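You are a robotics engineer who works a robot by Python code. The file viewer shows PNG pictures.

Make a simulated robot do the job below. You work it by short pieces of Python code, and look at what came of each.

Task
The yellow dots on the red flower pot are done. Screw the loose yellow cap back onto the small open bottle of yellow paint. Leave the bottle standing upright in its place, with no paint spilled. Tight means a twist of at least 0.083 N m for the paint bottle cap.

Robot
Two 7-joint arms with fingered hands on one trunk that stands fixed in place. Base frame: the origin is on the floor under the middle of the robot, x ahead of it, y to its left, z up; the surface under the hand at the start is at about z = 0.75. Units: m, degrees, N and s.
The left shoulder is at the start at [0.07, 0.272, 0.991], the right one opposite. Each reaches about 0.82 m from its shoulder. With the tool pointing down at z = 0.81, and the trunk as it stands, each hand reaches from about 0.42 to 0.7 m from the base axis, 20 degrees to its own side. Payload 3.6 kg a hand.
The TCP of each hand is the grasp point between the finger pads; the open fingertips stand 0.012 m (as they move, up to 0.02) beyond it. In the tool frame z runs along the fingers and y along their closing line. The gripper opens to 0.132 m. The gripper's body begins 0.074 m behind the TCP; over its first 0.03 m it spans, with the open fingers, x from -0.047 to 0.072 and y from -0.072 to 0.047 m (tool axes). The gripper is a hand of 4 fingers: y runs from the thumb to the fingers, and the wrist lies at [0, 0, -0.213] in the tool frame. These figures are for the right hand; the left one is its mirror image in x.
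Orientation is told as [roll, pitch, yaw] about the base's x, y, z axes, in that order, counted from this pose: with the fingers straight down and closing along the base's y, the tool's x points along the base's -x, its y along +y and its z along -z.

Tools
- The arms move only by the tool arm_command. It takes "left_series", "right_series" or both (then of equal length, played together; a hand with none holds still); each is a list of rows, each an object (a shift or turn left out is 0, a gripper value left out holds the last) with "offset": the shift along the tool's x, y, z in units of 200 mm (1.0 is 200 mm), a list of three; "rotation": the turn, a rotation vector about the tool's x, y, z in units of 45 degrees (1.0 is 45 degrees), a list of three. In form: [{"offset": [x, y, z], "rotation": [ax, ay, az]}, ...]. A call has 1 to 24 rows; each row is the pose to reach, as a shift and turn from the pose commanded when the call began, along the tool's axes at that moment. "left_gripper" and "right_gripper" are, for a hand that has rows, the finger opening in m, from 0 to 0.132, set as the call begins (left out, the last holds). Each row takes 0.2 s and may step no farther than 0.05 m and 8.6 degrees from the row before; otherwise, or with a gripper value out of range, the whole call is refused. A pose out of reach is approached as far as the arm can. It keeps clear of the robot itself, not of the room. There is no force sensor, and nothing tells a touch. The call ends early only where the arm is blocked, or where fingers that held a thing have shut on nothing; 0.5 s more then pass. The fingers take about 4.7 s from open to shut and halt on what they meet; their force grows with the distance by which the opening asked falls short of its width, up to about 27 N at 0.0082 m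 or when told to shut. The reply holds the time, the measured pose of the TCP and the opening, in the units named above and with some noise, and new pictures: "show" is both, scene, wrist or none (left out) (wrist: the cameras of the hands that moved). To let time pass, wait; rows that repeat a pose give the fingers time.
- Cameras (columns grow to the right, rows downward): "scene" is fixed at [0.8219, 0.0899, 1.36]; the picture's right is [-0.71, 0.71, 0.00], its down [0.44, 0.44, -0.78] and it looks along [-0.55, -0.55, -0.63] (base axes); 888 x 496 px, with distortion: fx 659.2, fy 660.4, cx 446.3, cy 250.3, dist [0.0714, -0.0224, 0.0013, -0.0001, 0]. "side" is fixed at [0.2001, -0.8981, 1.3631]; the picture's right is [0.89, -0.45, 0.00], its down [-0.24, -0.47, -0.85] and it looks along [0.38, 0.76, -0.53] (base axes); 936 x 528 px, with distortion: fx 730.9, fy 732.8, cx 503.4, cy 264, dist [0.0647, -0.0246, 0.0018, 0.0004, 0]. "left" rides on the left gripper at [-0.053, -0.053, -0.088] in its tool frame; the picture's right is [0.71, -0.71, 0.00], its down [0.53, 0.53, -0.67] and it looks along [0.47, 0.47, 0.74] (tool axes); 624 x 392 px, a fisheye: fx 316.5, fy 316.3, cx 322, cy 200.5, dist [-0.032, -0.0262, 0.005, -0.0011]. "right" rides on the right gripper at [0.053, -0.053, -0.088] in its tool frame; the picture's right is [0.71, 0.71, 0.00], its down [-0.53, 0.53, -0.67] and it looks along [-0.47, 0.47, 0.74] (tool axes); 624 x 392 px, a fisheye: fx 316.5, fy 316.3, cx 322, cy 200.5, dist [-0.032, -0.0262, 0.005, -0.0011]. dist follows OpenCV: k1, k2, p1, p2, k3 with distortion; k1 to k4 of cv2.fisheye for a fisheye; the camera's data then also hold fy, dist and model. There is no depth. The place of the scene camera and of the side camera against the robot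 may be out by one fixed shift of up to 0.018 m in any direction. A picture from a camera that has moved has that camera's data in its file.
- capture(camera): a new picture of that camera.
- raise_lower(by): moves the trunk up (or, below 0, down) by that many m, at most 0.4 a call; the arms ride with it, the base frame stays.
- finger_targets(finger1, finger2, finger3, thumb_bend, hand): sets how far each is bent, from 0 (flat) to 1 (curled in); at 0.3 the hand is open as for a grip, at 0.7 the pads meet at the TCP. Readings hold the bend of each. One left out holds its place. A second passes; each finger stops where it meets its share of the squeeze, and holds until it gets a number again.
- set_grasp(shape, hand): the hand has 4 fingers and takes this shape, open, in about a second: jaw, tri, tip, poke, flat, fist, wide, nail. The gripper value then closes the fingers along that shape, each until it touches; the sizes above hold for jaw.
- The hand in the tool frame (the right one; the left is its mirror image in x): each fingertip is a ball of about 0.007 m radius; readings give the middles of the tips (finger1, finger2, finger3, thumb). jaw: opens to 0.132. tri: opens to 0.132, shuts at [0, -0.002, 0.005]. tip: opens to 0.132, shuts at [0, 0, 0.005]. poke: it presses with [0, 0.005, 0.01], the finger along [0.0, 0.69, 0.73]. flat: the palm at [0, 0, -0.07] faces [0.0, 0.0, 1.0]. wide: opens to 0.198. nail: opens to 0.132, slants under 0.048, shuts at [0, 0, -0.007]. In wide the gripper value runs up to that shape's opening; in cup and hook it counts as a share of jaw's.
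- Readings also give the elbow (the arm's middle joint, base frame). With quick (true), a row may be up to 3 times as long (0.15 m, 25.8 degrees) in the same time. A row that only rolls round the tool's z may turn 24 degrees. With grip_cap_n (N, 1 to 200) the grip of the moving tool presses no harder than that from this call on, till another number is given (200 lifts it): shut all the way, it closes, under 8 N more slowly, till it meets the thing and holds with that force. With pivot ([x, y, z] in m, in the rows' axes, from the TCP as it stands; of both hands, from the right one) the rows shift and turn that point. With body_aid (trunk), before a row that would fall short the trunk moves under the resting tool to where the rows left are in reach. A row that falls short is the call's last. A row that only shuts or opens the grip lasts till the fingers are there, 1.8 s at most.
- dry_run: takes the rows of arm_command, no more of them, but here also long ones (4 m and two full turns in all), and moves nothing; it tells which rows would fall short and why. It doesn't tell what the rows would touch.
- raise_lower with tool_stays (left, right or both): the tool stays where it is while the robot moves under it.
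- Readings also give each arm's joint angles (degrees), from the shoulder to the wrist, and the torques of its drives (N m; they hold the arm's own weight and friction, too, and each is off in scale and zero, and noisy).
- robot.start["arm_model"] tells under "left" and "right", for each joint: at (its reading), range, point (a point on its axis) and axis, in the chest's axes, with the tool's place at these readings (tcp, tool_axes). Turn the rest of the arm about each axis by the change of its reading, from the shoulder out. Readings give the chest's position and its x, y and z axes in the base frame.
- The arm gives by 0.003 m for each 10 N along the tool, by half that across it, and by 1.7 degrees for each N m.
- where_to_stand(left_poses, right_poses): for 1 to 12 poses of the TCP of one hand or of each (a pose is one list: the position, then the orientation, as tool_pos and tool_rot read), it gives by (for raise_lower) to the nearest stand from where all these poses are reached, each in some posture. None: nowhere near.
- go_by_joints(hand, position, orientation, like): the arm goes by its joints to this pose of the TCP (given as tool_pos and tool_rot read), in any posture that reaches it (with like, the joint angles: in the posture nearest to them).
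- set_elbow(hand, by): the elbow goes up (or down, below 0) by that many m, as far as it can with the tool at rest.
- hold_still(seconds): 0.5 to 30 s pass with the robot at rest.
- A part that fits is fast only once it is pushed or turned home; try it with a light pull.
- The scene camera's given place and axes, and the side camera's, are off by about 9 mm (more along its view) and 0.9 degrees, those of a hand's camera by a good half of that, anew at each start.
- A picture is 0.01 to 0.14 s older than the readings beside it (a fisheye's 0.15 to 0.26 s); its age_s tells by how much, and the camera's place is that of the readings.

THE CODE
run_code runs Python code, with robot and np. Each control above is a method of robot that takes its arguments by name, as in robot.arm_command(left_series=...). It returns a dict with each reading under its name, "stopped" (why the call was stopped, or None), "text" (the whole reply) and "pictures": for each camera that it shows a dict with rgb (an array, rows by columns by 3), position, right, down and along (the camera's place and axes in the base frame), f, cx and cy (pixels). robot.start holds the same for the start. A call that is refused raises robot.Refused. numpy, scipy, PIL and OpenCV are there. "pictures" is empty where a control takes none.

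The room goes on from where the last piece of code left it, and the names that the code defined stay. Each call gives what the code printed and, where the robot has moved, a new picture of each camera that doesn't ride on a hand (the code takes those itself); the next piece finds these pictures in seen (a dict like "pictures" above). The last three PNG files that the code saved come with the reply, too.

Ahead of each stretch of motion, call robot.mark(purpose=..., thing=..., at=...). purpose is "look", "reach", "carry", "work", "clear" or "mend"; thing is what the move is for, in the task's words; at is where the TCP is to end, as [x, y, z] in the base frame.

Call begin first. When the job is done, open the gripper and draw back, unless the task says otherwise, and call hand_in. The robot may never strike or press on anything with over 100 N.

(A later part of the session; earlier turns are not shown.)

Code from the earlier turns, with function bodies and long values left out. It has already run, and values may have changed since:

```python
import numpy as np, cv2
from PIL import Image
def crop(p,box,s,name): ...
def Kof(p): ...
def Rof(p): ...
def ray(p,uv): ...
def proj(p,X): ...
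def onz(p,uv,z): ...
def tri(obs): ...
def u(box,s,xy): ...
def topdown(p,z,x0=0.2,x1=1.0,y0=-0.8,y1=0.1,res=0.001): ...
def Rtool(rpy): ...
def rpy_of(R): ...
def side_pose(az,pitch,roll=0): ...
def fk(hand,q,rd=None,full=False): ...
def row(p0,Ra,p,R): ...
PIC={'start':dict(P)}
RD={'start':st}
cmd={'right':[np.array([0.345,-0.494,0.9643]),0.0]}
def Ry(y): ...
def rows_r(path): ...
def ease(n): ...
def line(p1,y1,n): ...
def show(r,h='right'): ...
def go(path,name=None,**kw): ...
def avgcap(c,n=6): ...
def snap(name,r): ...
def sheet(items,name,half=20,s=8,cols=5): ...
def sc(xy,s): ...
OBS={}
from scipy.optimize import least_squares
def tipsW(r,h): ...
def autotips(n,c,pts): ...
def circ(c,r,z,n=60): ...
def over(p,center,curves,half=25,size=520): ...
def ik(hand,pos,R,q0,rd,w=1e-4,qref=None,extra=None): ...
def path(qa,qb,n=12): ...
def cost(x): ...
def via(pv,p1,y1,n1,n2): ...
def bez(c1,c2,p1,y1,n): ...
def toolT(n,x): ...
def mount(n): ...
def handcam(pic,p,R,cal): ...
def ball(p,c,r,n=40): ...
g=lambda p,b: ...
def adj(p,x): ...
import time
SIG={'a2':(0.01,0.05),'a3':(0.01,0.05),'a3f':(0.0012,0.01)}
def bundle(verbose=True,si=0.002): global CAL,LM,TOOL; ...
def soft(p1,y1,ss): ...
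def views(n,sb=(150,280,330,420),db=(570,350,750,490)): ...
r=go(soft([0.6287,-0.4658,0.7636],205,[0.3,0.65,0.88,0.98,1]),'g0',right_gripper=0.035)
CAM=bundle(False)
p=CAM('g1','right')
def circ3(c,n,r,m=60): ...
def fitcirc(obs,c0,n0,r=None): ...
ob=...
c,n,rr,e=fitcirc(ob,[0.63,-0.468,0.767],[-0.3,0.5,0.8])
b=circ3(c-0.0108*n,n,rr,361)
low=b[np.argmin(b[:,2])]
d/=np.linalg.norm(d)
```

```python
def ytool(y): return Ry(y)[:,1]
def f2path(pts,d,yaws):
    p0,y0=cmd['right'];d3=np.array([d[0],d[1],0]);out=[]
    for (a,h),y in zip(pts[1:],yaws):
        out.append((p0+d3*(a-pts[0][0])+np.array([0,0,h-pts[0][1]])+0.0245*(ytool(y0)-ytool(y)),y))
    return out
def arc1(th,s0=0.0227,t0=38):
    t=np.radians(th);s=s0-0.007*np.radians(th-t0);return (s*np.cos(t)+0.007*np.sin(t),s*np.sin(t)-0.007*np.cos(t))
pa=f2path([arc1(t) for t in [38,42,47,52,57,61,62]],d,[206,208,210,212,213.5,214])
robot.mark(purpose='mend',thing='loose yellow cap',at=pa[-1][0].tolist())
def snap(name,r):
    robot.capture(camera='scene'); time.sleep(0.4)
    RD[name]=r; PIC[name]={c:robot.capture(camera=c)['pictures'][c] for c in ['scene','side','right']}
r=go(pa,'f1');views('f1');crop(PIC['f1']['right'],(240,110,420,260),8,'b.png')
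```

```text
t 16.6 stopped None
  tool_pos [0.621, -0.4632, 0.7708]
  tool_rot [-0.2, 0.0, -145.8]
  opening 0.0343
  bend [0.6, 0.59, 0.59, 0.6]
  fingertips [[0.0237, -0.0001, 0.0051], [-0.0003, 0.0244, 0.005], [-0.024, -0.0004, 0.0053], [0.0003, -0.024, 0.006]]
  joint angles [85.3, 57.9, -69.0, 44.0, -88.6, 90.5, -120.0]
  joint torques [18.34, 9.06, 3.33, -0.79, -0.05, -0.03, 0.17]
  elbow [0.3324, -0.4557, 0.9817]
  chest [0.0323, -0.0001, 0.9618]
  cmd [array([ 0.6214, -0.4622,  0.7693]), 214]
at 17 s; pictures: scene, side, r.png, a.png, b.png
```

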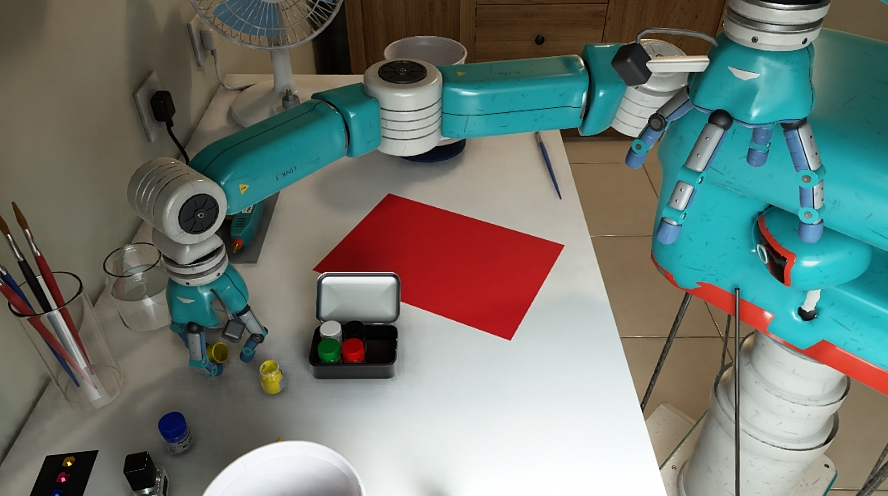

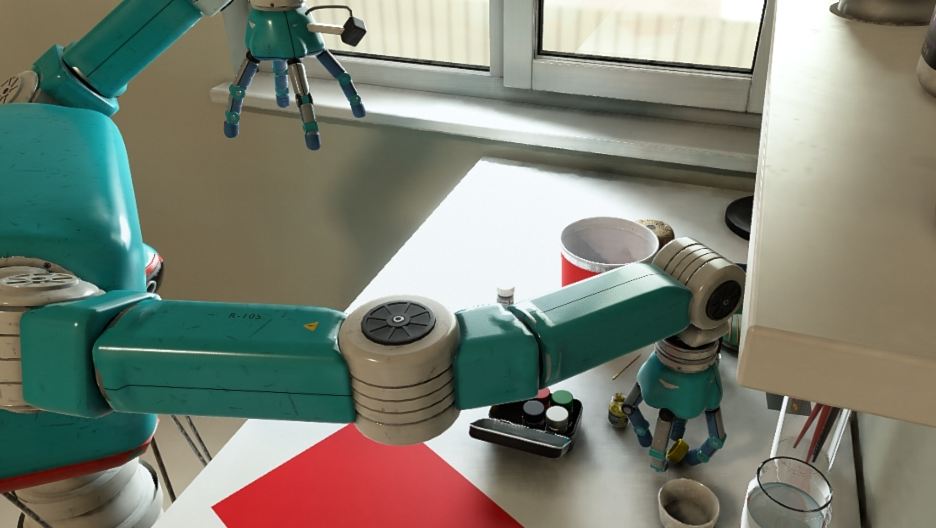

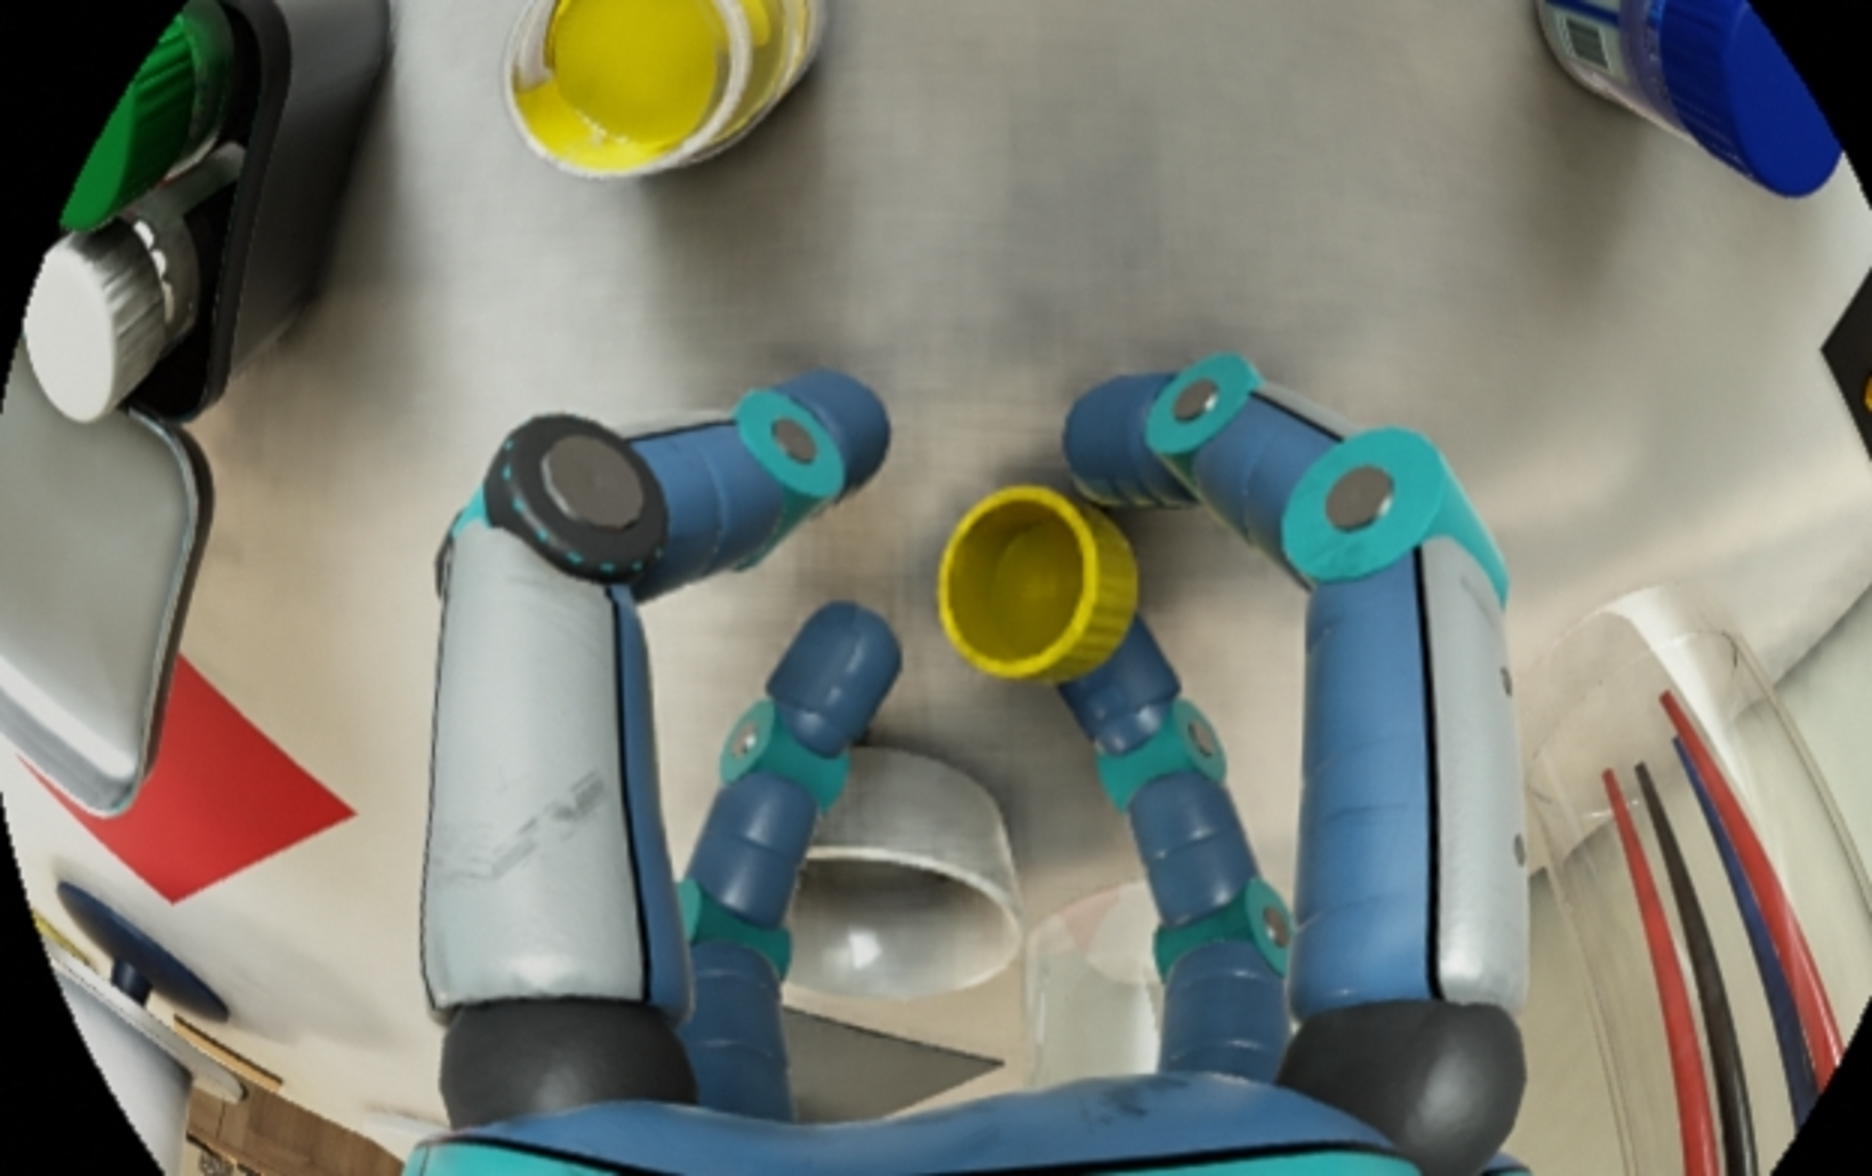

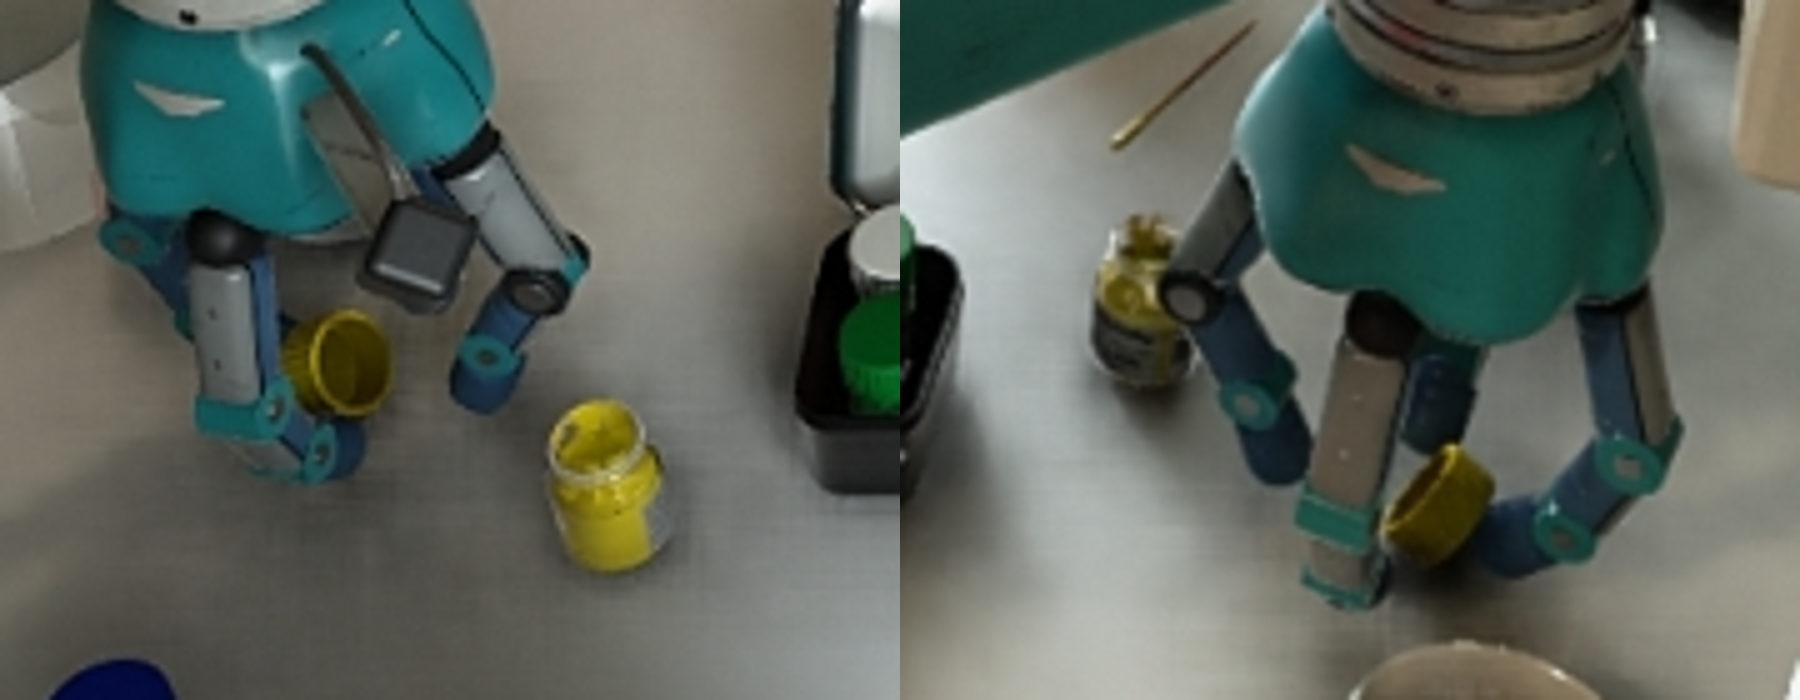

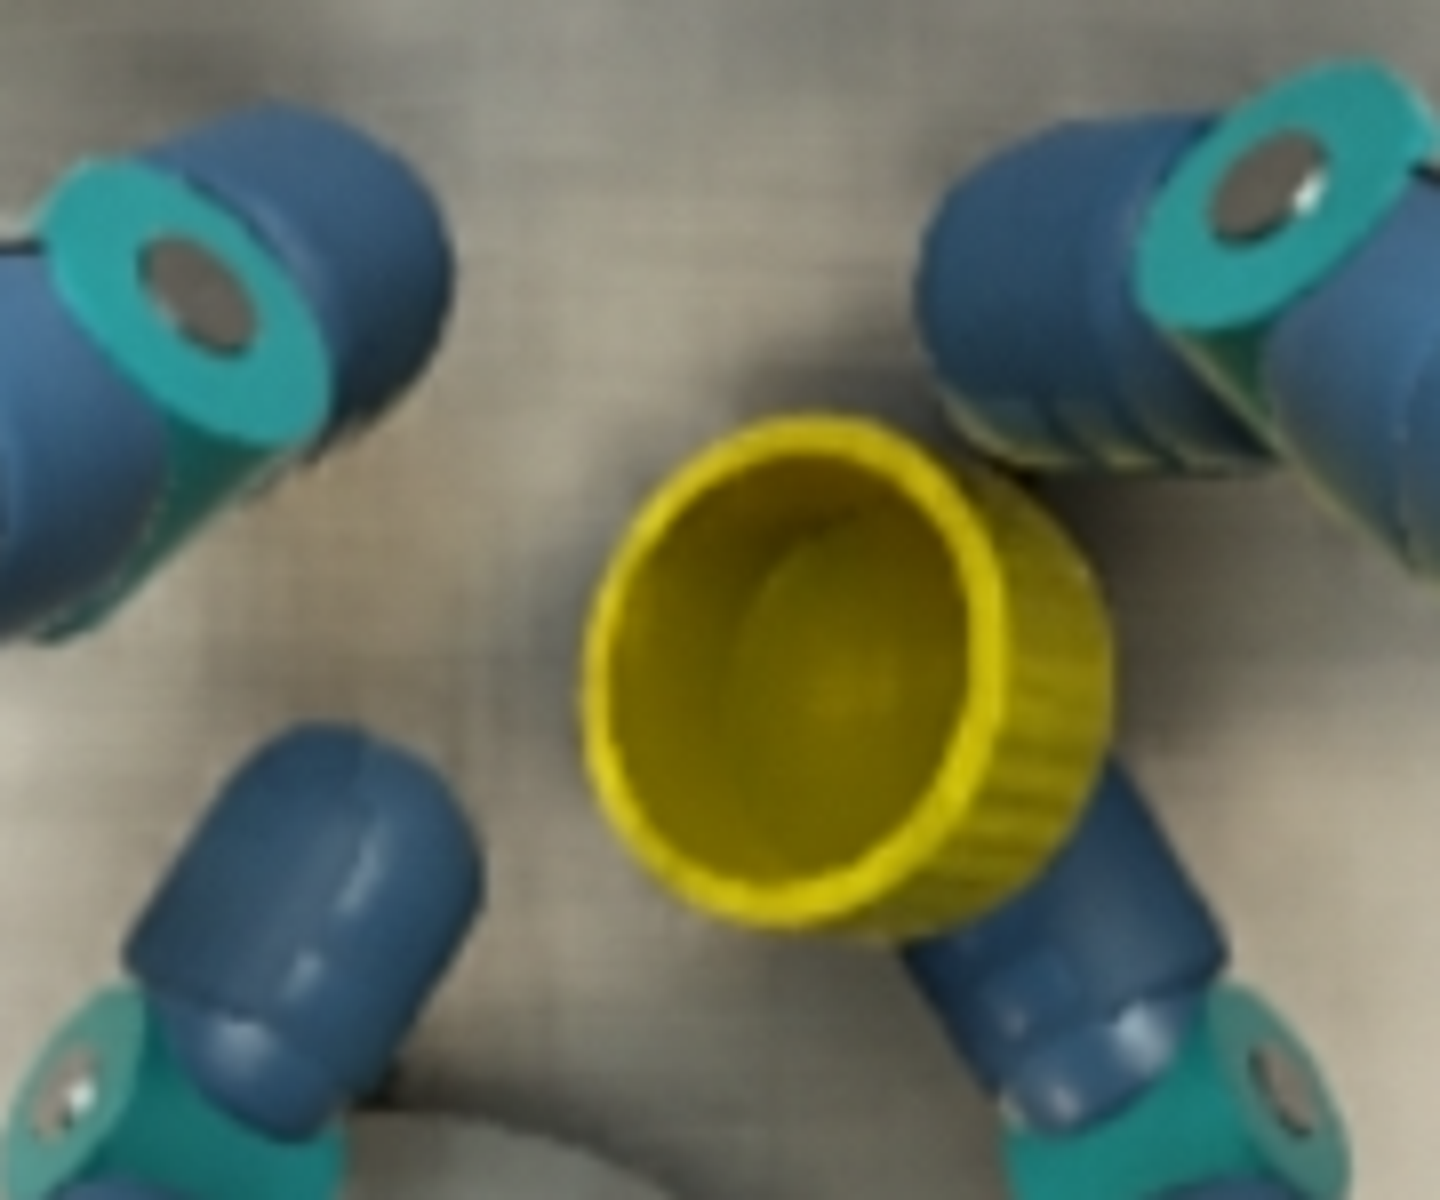

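```python
def camof(n,c):
    if c=='right': return handcam(PIC[n][c],*toolT(n,np.zeros(6)),CAL['right'])
    return adj(PIC[n][c],CAL[c])
def pnp(n,obs):
    def f(x):
        p=handcam(PIC[n]['right'],*toolT(n,x),CAL['right'])
        return np.r_[(proj(p,[LM[k] for k in obs])-np.array([sc(v,3) for v in obs.values()])).ravel()/0.4,x[:3]/0.002,x[3:]/0.005]
    s=least_squares(f,np.zeros(6),x_scale=0.001,loss='soft_l1');T=toolT(n,s.x)
    print('pnp',n,'true-read',s.x[:3],np.degrees(s.x[3:]).round(2),'true',T[0],'res',(s.fun[:-6]*0.4).round(1))
    return handcam(PIC[n]['right'],*T,CAL['right']),T
p,T=pnp('f1',dict(mouth=(627,68),white=(68,335),pC=(357,814),pD=(174,905),cardA=(1821,349)))
ob=[(p,[u((240,110),8,v) for v in [(580,700),(620,560),(720,445),(830,412),(940,470),(1003,650),(970,800),(880,895),(770,930),(640,860)]]),
    (camof('f1','scene'),[u((150,280),5,v) for v in [(350,309),(385,335),(393,375),(358,416),(320,398),(307,350)]])]
c,n,rr,e=fitcirc(ob,[0.625,-0.466,0.767],[-0.5,0.7,0.5]);print(c,n,rr,e,np.degrees(np.arccos(n[2])),np.degrees(np.arctan2(n[1],n[0])))
Image.fromarray(np.hstack([over(p if k=='right' else camof('f1',k),c,[circ3(c,n,rr),circ3(c-0.0108*n,n,rr)],h,620) for k,h in [('scene',25),('side',25),('right',55)]])).save('a.png')
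b=circ3(c-0.0108*n,n,rr,361);low=b[np.argmin(b[:,2])];d=-n[:2]/np.linalg.norm(n[:2]);print('low',low)
f2=T[0]+T[1]@[0,0.0244,0.005];v=f2-low;print('f2 along',v[:2]@d,'lat',v[:2]@[-d[1],d[0]],'h',f2[2]-0.75,'dist face',(c-0.0108*n-f2)@n)
```

```text
pnp f1 true-read [ 0.0007  0.0019 -0.0011] [-0.12 -0.09 -0.66] true [ 0.6217 -0.4613  0.7697] res [-0.1 -1.2  0.4  0.6  0.4 -0.  -0.7  0.  -0.1  0.3]
[ 0.6251 -0.4686  0.7637] [-0.4973  0.7142  0.4925] 0.012950668465064543 0.6468628809525633 60.49279709683294 124.85124580117865
low [ 0.6268 -0.4711  0.7471]
f2 along 0.013455008070919438 lat 0.0008176451047361827 h 0.014685779829581747 dist face 0.0030372608997218035
at 17 s; pictures: a.png
```

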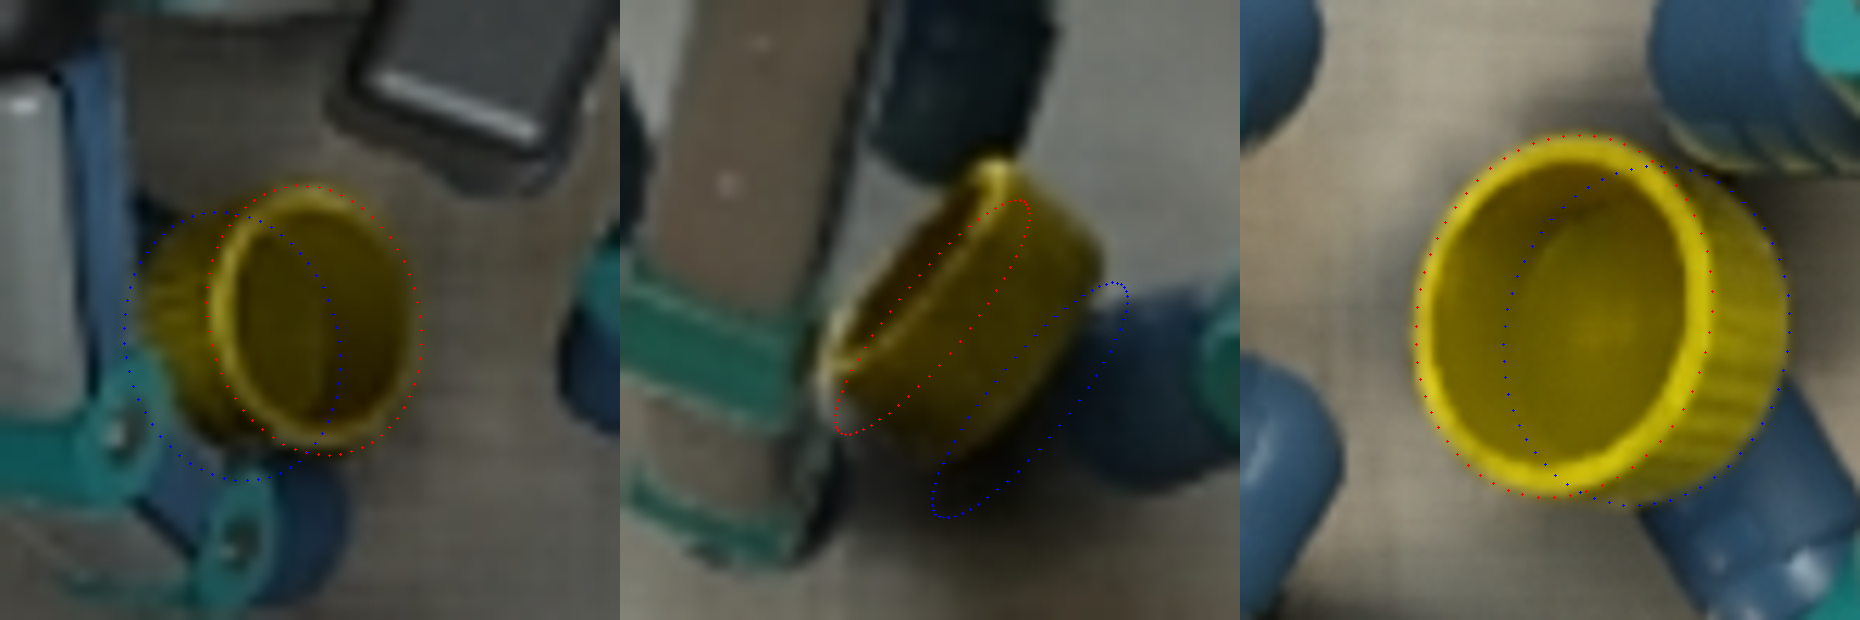

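```python
pts=[arc1(62),(0.0130,0.0153),(0.0100,0.0167),(0.007,0.0183),(0.0045,0.0197),(0.0015,0.0210),(-0.0026,0.0221),(-0.0065,0.0225),(-0.0085,0.0226)]
pa=f2path(pts,d,[215,217,219,220,221,222,223,223.5]);print(pa[-1])
robot.mark(purpose='mend',thing='loose yellow cap',at=pa[-1][0].tolist())
r=go(pa,'f2');views('f2')
```

```text
(array([ 0.6046, -0.4451,  0.7777]), 223.5)
t 18.5 stopped None
  tool_pos [0.6051, -0.4447, 0.7768]
  tool_rot [-0.1, 0.2, -136.7]
  opening 0.0343
  bend [0.6, 0.59, 0.59, 0.6]
  fingertips [[0.0237, -0.0001, 0.0051], [-0.0003, 0.0244, 0.005], [-0.024, -0.0004, 0.0053], [0.0003, -0.024, 0.006]]
  joint angles [84.2, 62.7, -68.2, 56.5, -87.7, 90.8, -121.5]
  joint torques [17.8, 10.22, 4.23, -0.51, 0.05, -0.07, 0.2]
  elbow [0.3157, -0.4761, 0.9893]
  chest [0.0324, -0.0001, 0.9618]
  cmd [array([ 0.6046, -0.4451,  0.7777]), 223.5]
at 19 s; pictures: scene, side, r.png, a.png
```

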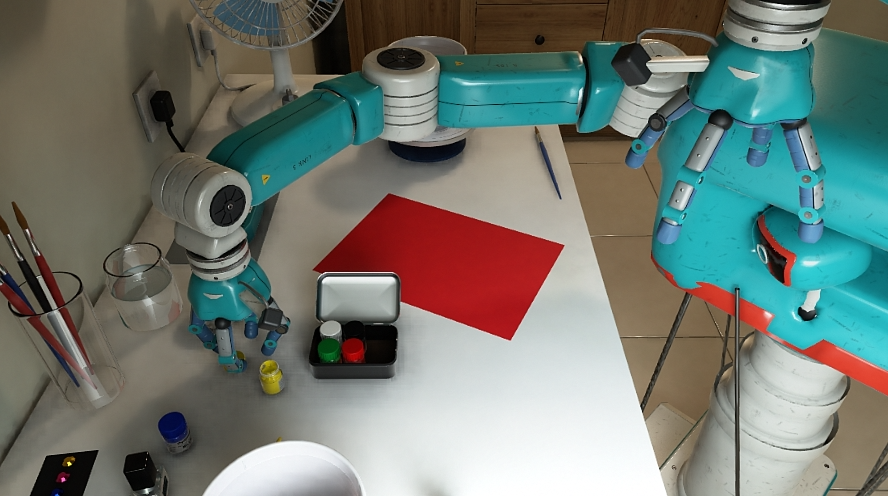

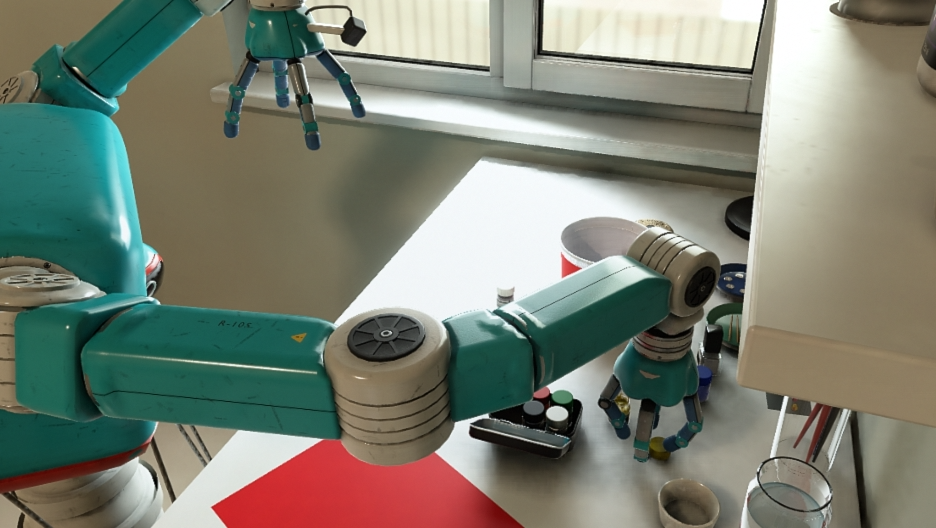

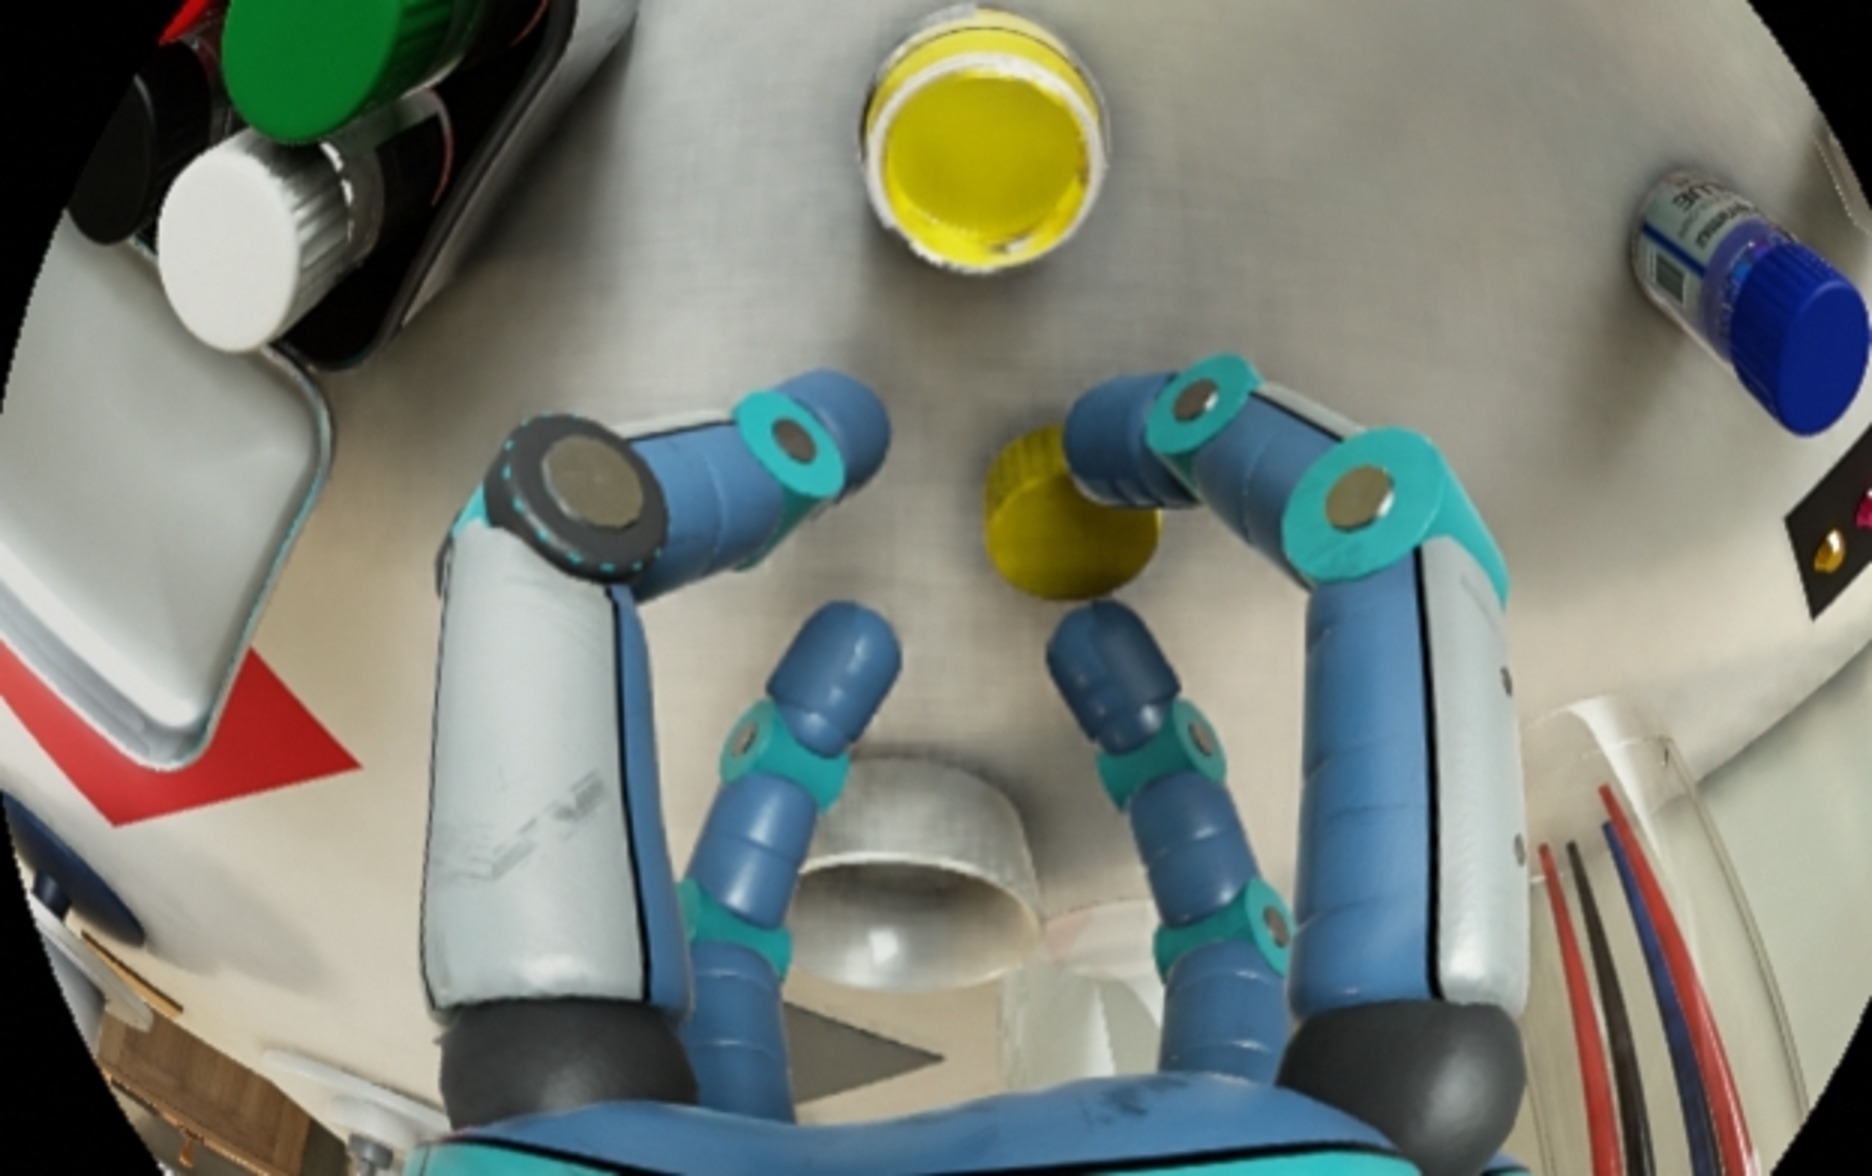

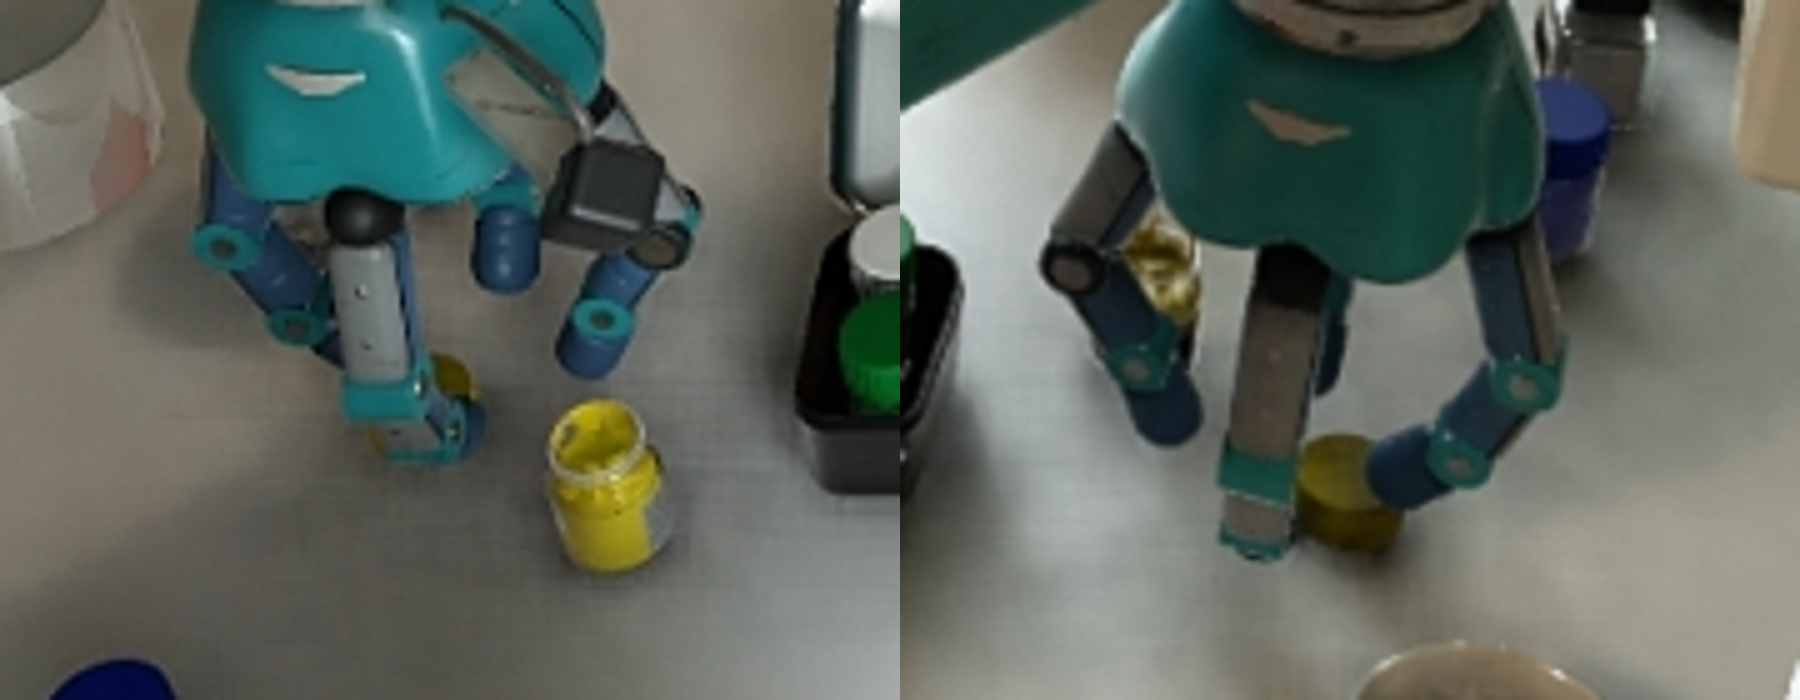

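```python
OBS[('f2','right')]={k:sc(v,3) for k,v in dict(mouth=(984,163),white=(229,249),pC=(362,767),pD=(113,827),cardA=(1785,520),matA=(945,1057),gemY=(1829,552),blue=(1820,360)).items()}
SIG['f2']=(0.002,0.01)
CAM=bundle(False);p=CAM('f2','right');print({k:(proj(p,LM[k])[0]-v).round(1) for k,v in OBS[('f2','right')].items()})
C2=onz(p,sc((1073,534),3),LM['cap'][2]);print(C2);M=LM['mouth']
Image.fromarray(np.hstack([over(p,C2,[circ(C2,0.0123,C2[2]),circ(C2,0.0123,0.7503)],50,620),over(camof('f2','side'),C2,[circ(C2,0.0123,C2[2]),circ(C2,0.0123,0.7503)],25,620),over(p,M,[circ(M,0.0108,M[2]),circ(M,0.0125,0.77)],60,620)])).save('a.png')
```

```text
{'scene': array([ 0.006 ,  0.0026,  0.0038, -0.0121,  0.0081,  0.0071, -0.0003,
       -0.0009, -0.0002, -0.0005]), 'side': array([-0.0004,  0.0018, -0.    , -0.003 , -0.0012, -0.0026, -0.0005,
        0.0005, -0.0002,  0.    ]), 'right': array([-0.0017,  0.0001, -0.0022, -0.0066,  0.0022, -0.0054,  0.0011,
        0.0004,  0.0017, -0.0002])} cost 65.60954620660276 table 0.7501754344213138
a1 true-read [ 0.0005  0.0005 -0.0013] [-0.   -0.05 -0.04] true [ 0.5303 -0.4802  0.8858] zaxis [-0.0005  0.0009 -1.    ]
a2 true-read [-0.0001 -0.0021  0.0013] [ 0.68  0.44 -2.45] true [ 0.549  -0.478   0.8682] zaxis [-0.0045  0.0048 -1.    ]
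a3 true-read [-0.0023  0.0014  0.0059] [-0.28 -0.1  -2.45] true [ 0.6238 -0.4652  0.7953] zaxis [-0.     -0.0056 -1.    ]
a3f true-read [-0.0005 -0.001   0.    ] [-0.01  0.08  0.03] true [ 0.6256 -0.4676  0.7894] zaxis [-0.003  -0.0009 -1.    ]
f2 true-read [-0.0009  0.001   0.0005] [-0.04  0.21 -0.03] true [ 0.6042 -0.4437  0.7773] zaxis [-0.0024  0.003  -1.    ]
g1 true-read [-0.0006  0.0004  0.0006] [-0.06  0.07  0.02] true [ 0.6288 -0.4651  0.7638] zaxis [-0.0005 -0.0025 -1.    ]
start true-read [-0.     -0.0005 -0.0001] [0.11 0.07 0.02] true [ 0.3448 -0.4944  0.964 ] zaxis [-0.0012  0.0019 -1.    ]
{'cap': array([ 0.6288, -0.4663,  0.7608]), 'mouth': array([ 0.6058, -0.391 ,  0.7822]), 'green': array([ 0.5433, -0.3638,  0.7891]), 'blue': array([ 0.7159, -0.3984,  0.7877])}
{'mouth': array([0.2, 0. ]), 'white': array([-0.3,  0.2]), 'pC': array([ 0.5, -0.2]), 'pD': array([ 0.3, -0.2]), 'cardA': array([-0.1, -0.3]), 'matA': array([-1.2,  0.6]), 'gemY': array([0., 0.]), 'blue': array([ 0. , -0.2])}
[ 0.6177 -0.4506  0.7608]
at 19 s; pictures: a.png
```

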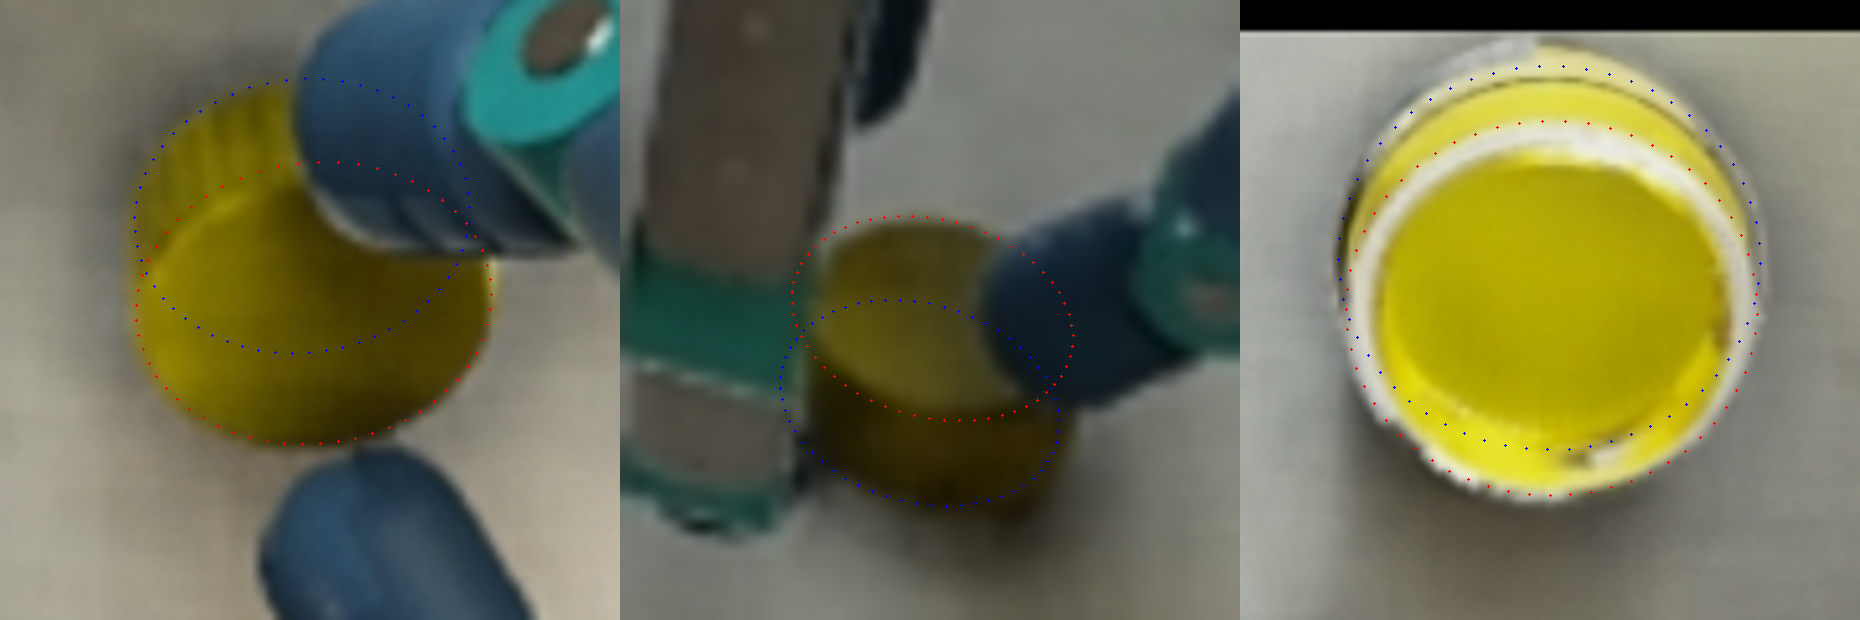

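```python
robot.mark(purpose='reach',thing='loose yellow cap',at=[0.618,-0.4508,0.7635])
r=go(soft([0.6182,-0.4509,0.779],235,[0.3,0.7,0.95,1]))
r=go(soft([0.6182,-0.4509,0.7636],235,[0.1,0.4,0.75,0.95,1]),'g2',right_gripper=0.046);views('g2')
```

```text
t 19.8 stopped None
  tool_pos [0.6171, -0.4508, 0.7782]
  tool_rot [0.0, 0.1, -125.2]
  opening 0.0343
  bend [0.6, 0.59, 0.59, 0.6]
  fingertips [[0.0237, -0.0001, 0.0051], [-0.0003, 0.0244, 0.005], [-0.024, -0.0004, 0.0053], [0.0003, -0.024, 0.006]]
  joint angles [85.7, 59.4, -68.5, 49.0, -88.6, 91.2, -137.0]
  joint torques [18.02, 9.91, 3.85, -0.98, 0.0, -0.08, 0.09]
  elbow [0.3267, -0.4604, 0.9843]
  chest [0.0324, -0.0001, 0.9618]
  cmd [array([ 0.6182, -0.4509,  0.779 ]), 235.0]
t 21.1 stopped None
  tool_pos [0.6189, -0.4502, 0.7644]
  tool_rot [0.0, 0.1, -125.2]
  opening 0.0443
  bend [0.56, 0.56, 0.56, 0.57]
  fingertips [[0.03, 0.0001, 0.0054], [0.0001, 0.0296, 0.0051], [-0.0286, 0.0004, 0.0055], [0.0006, -0.029, 0.0054]]
  joint angles [84.3, 58.8, -68.7, 48.6, -88.7, 89.7, -137.2]
  joint torques [17.65, 10.48, 3.96, -0.15, 0.03, -0.15, 0.22]
  elbow [0.3285, -0.4606, 0.978]
  chest [0.0324, -0.0001, 0.9618]
  cmd [array([ 0.6182, -0.4509,  0.7636]), 235.0]
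at 21 s; pictures: scene, side, r.png, a.png
```

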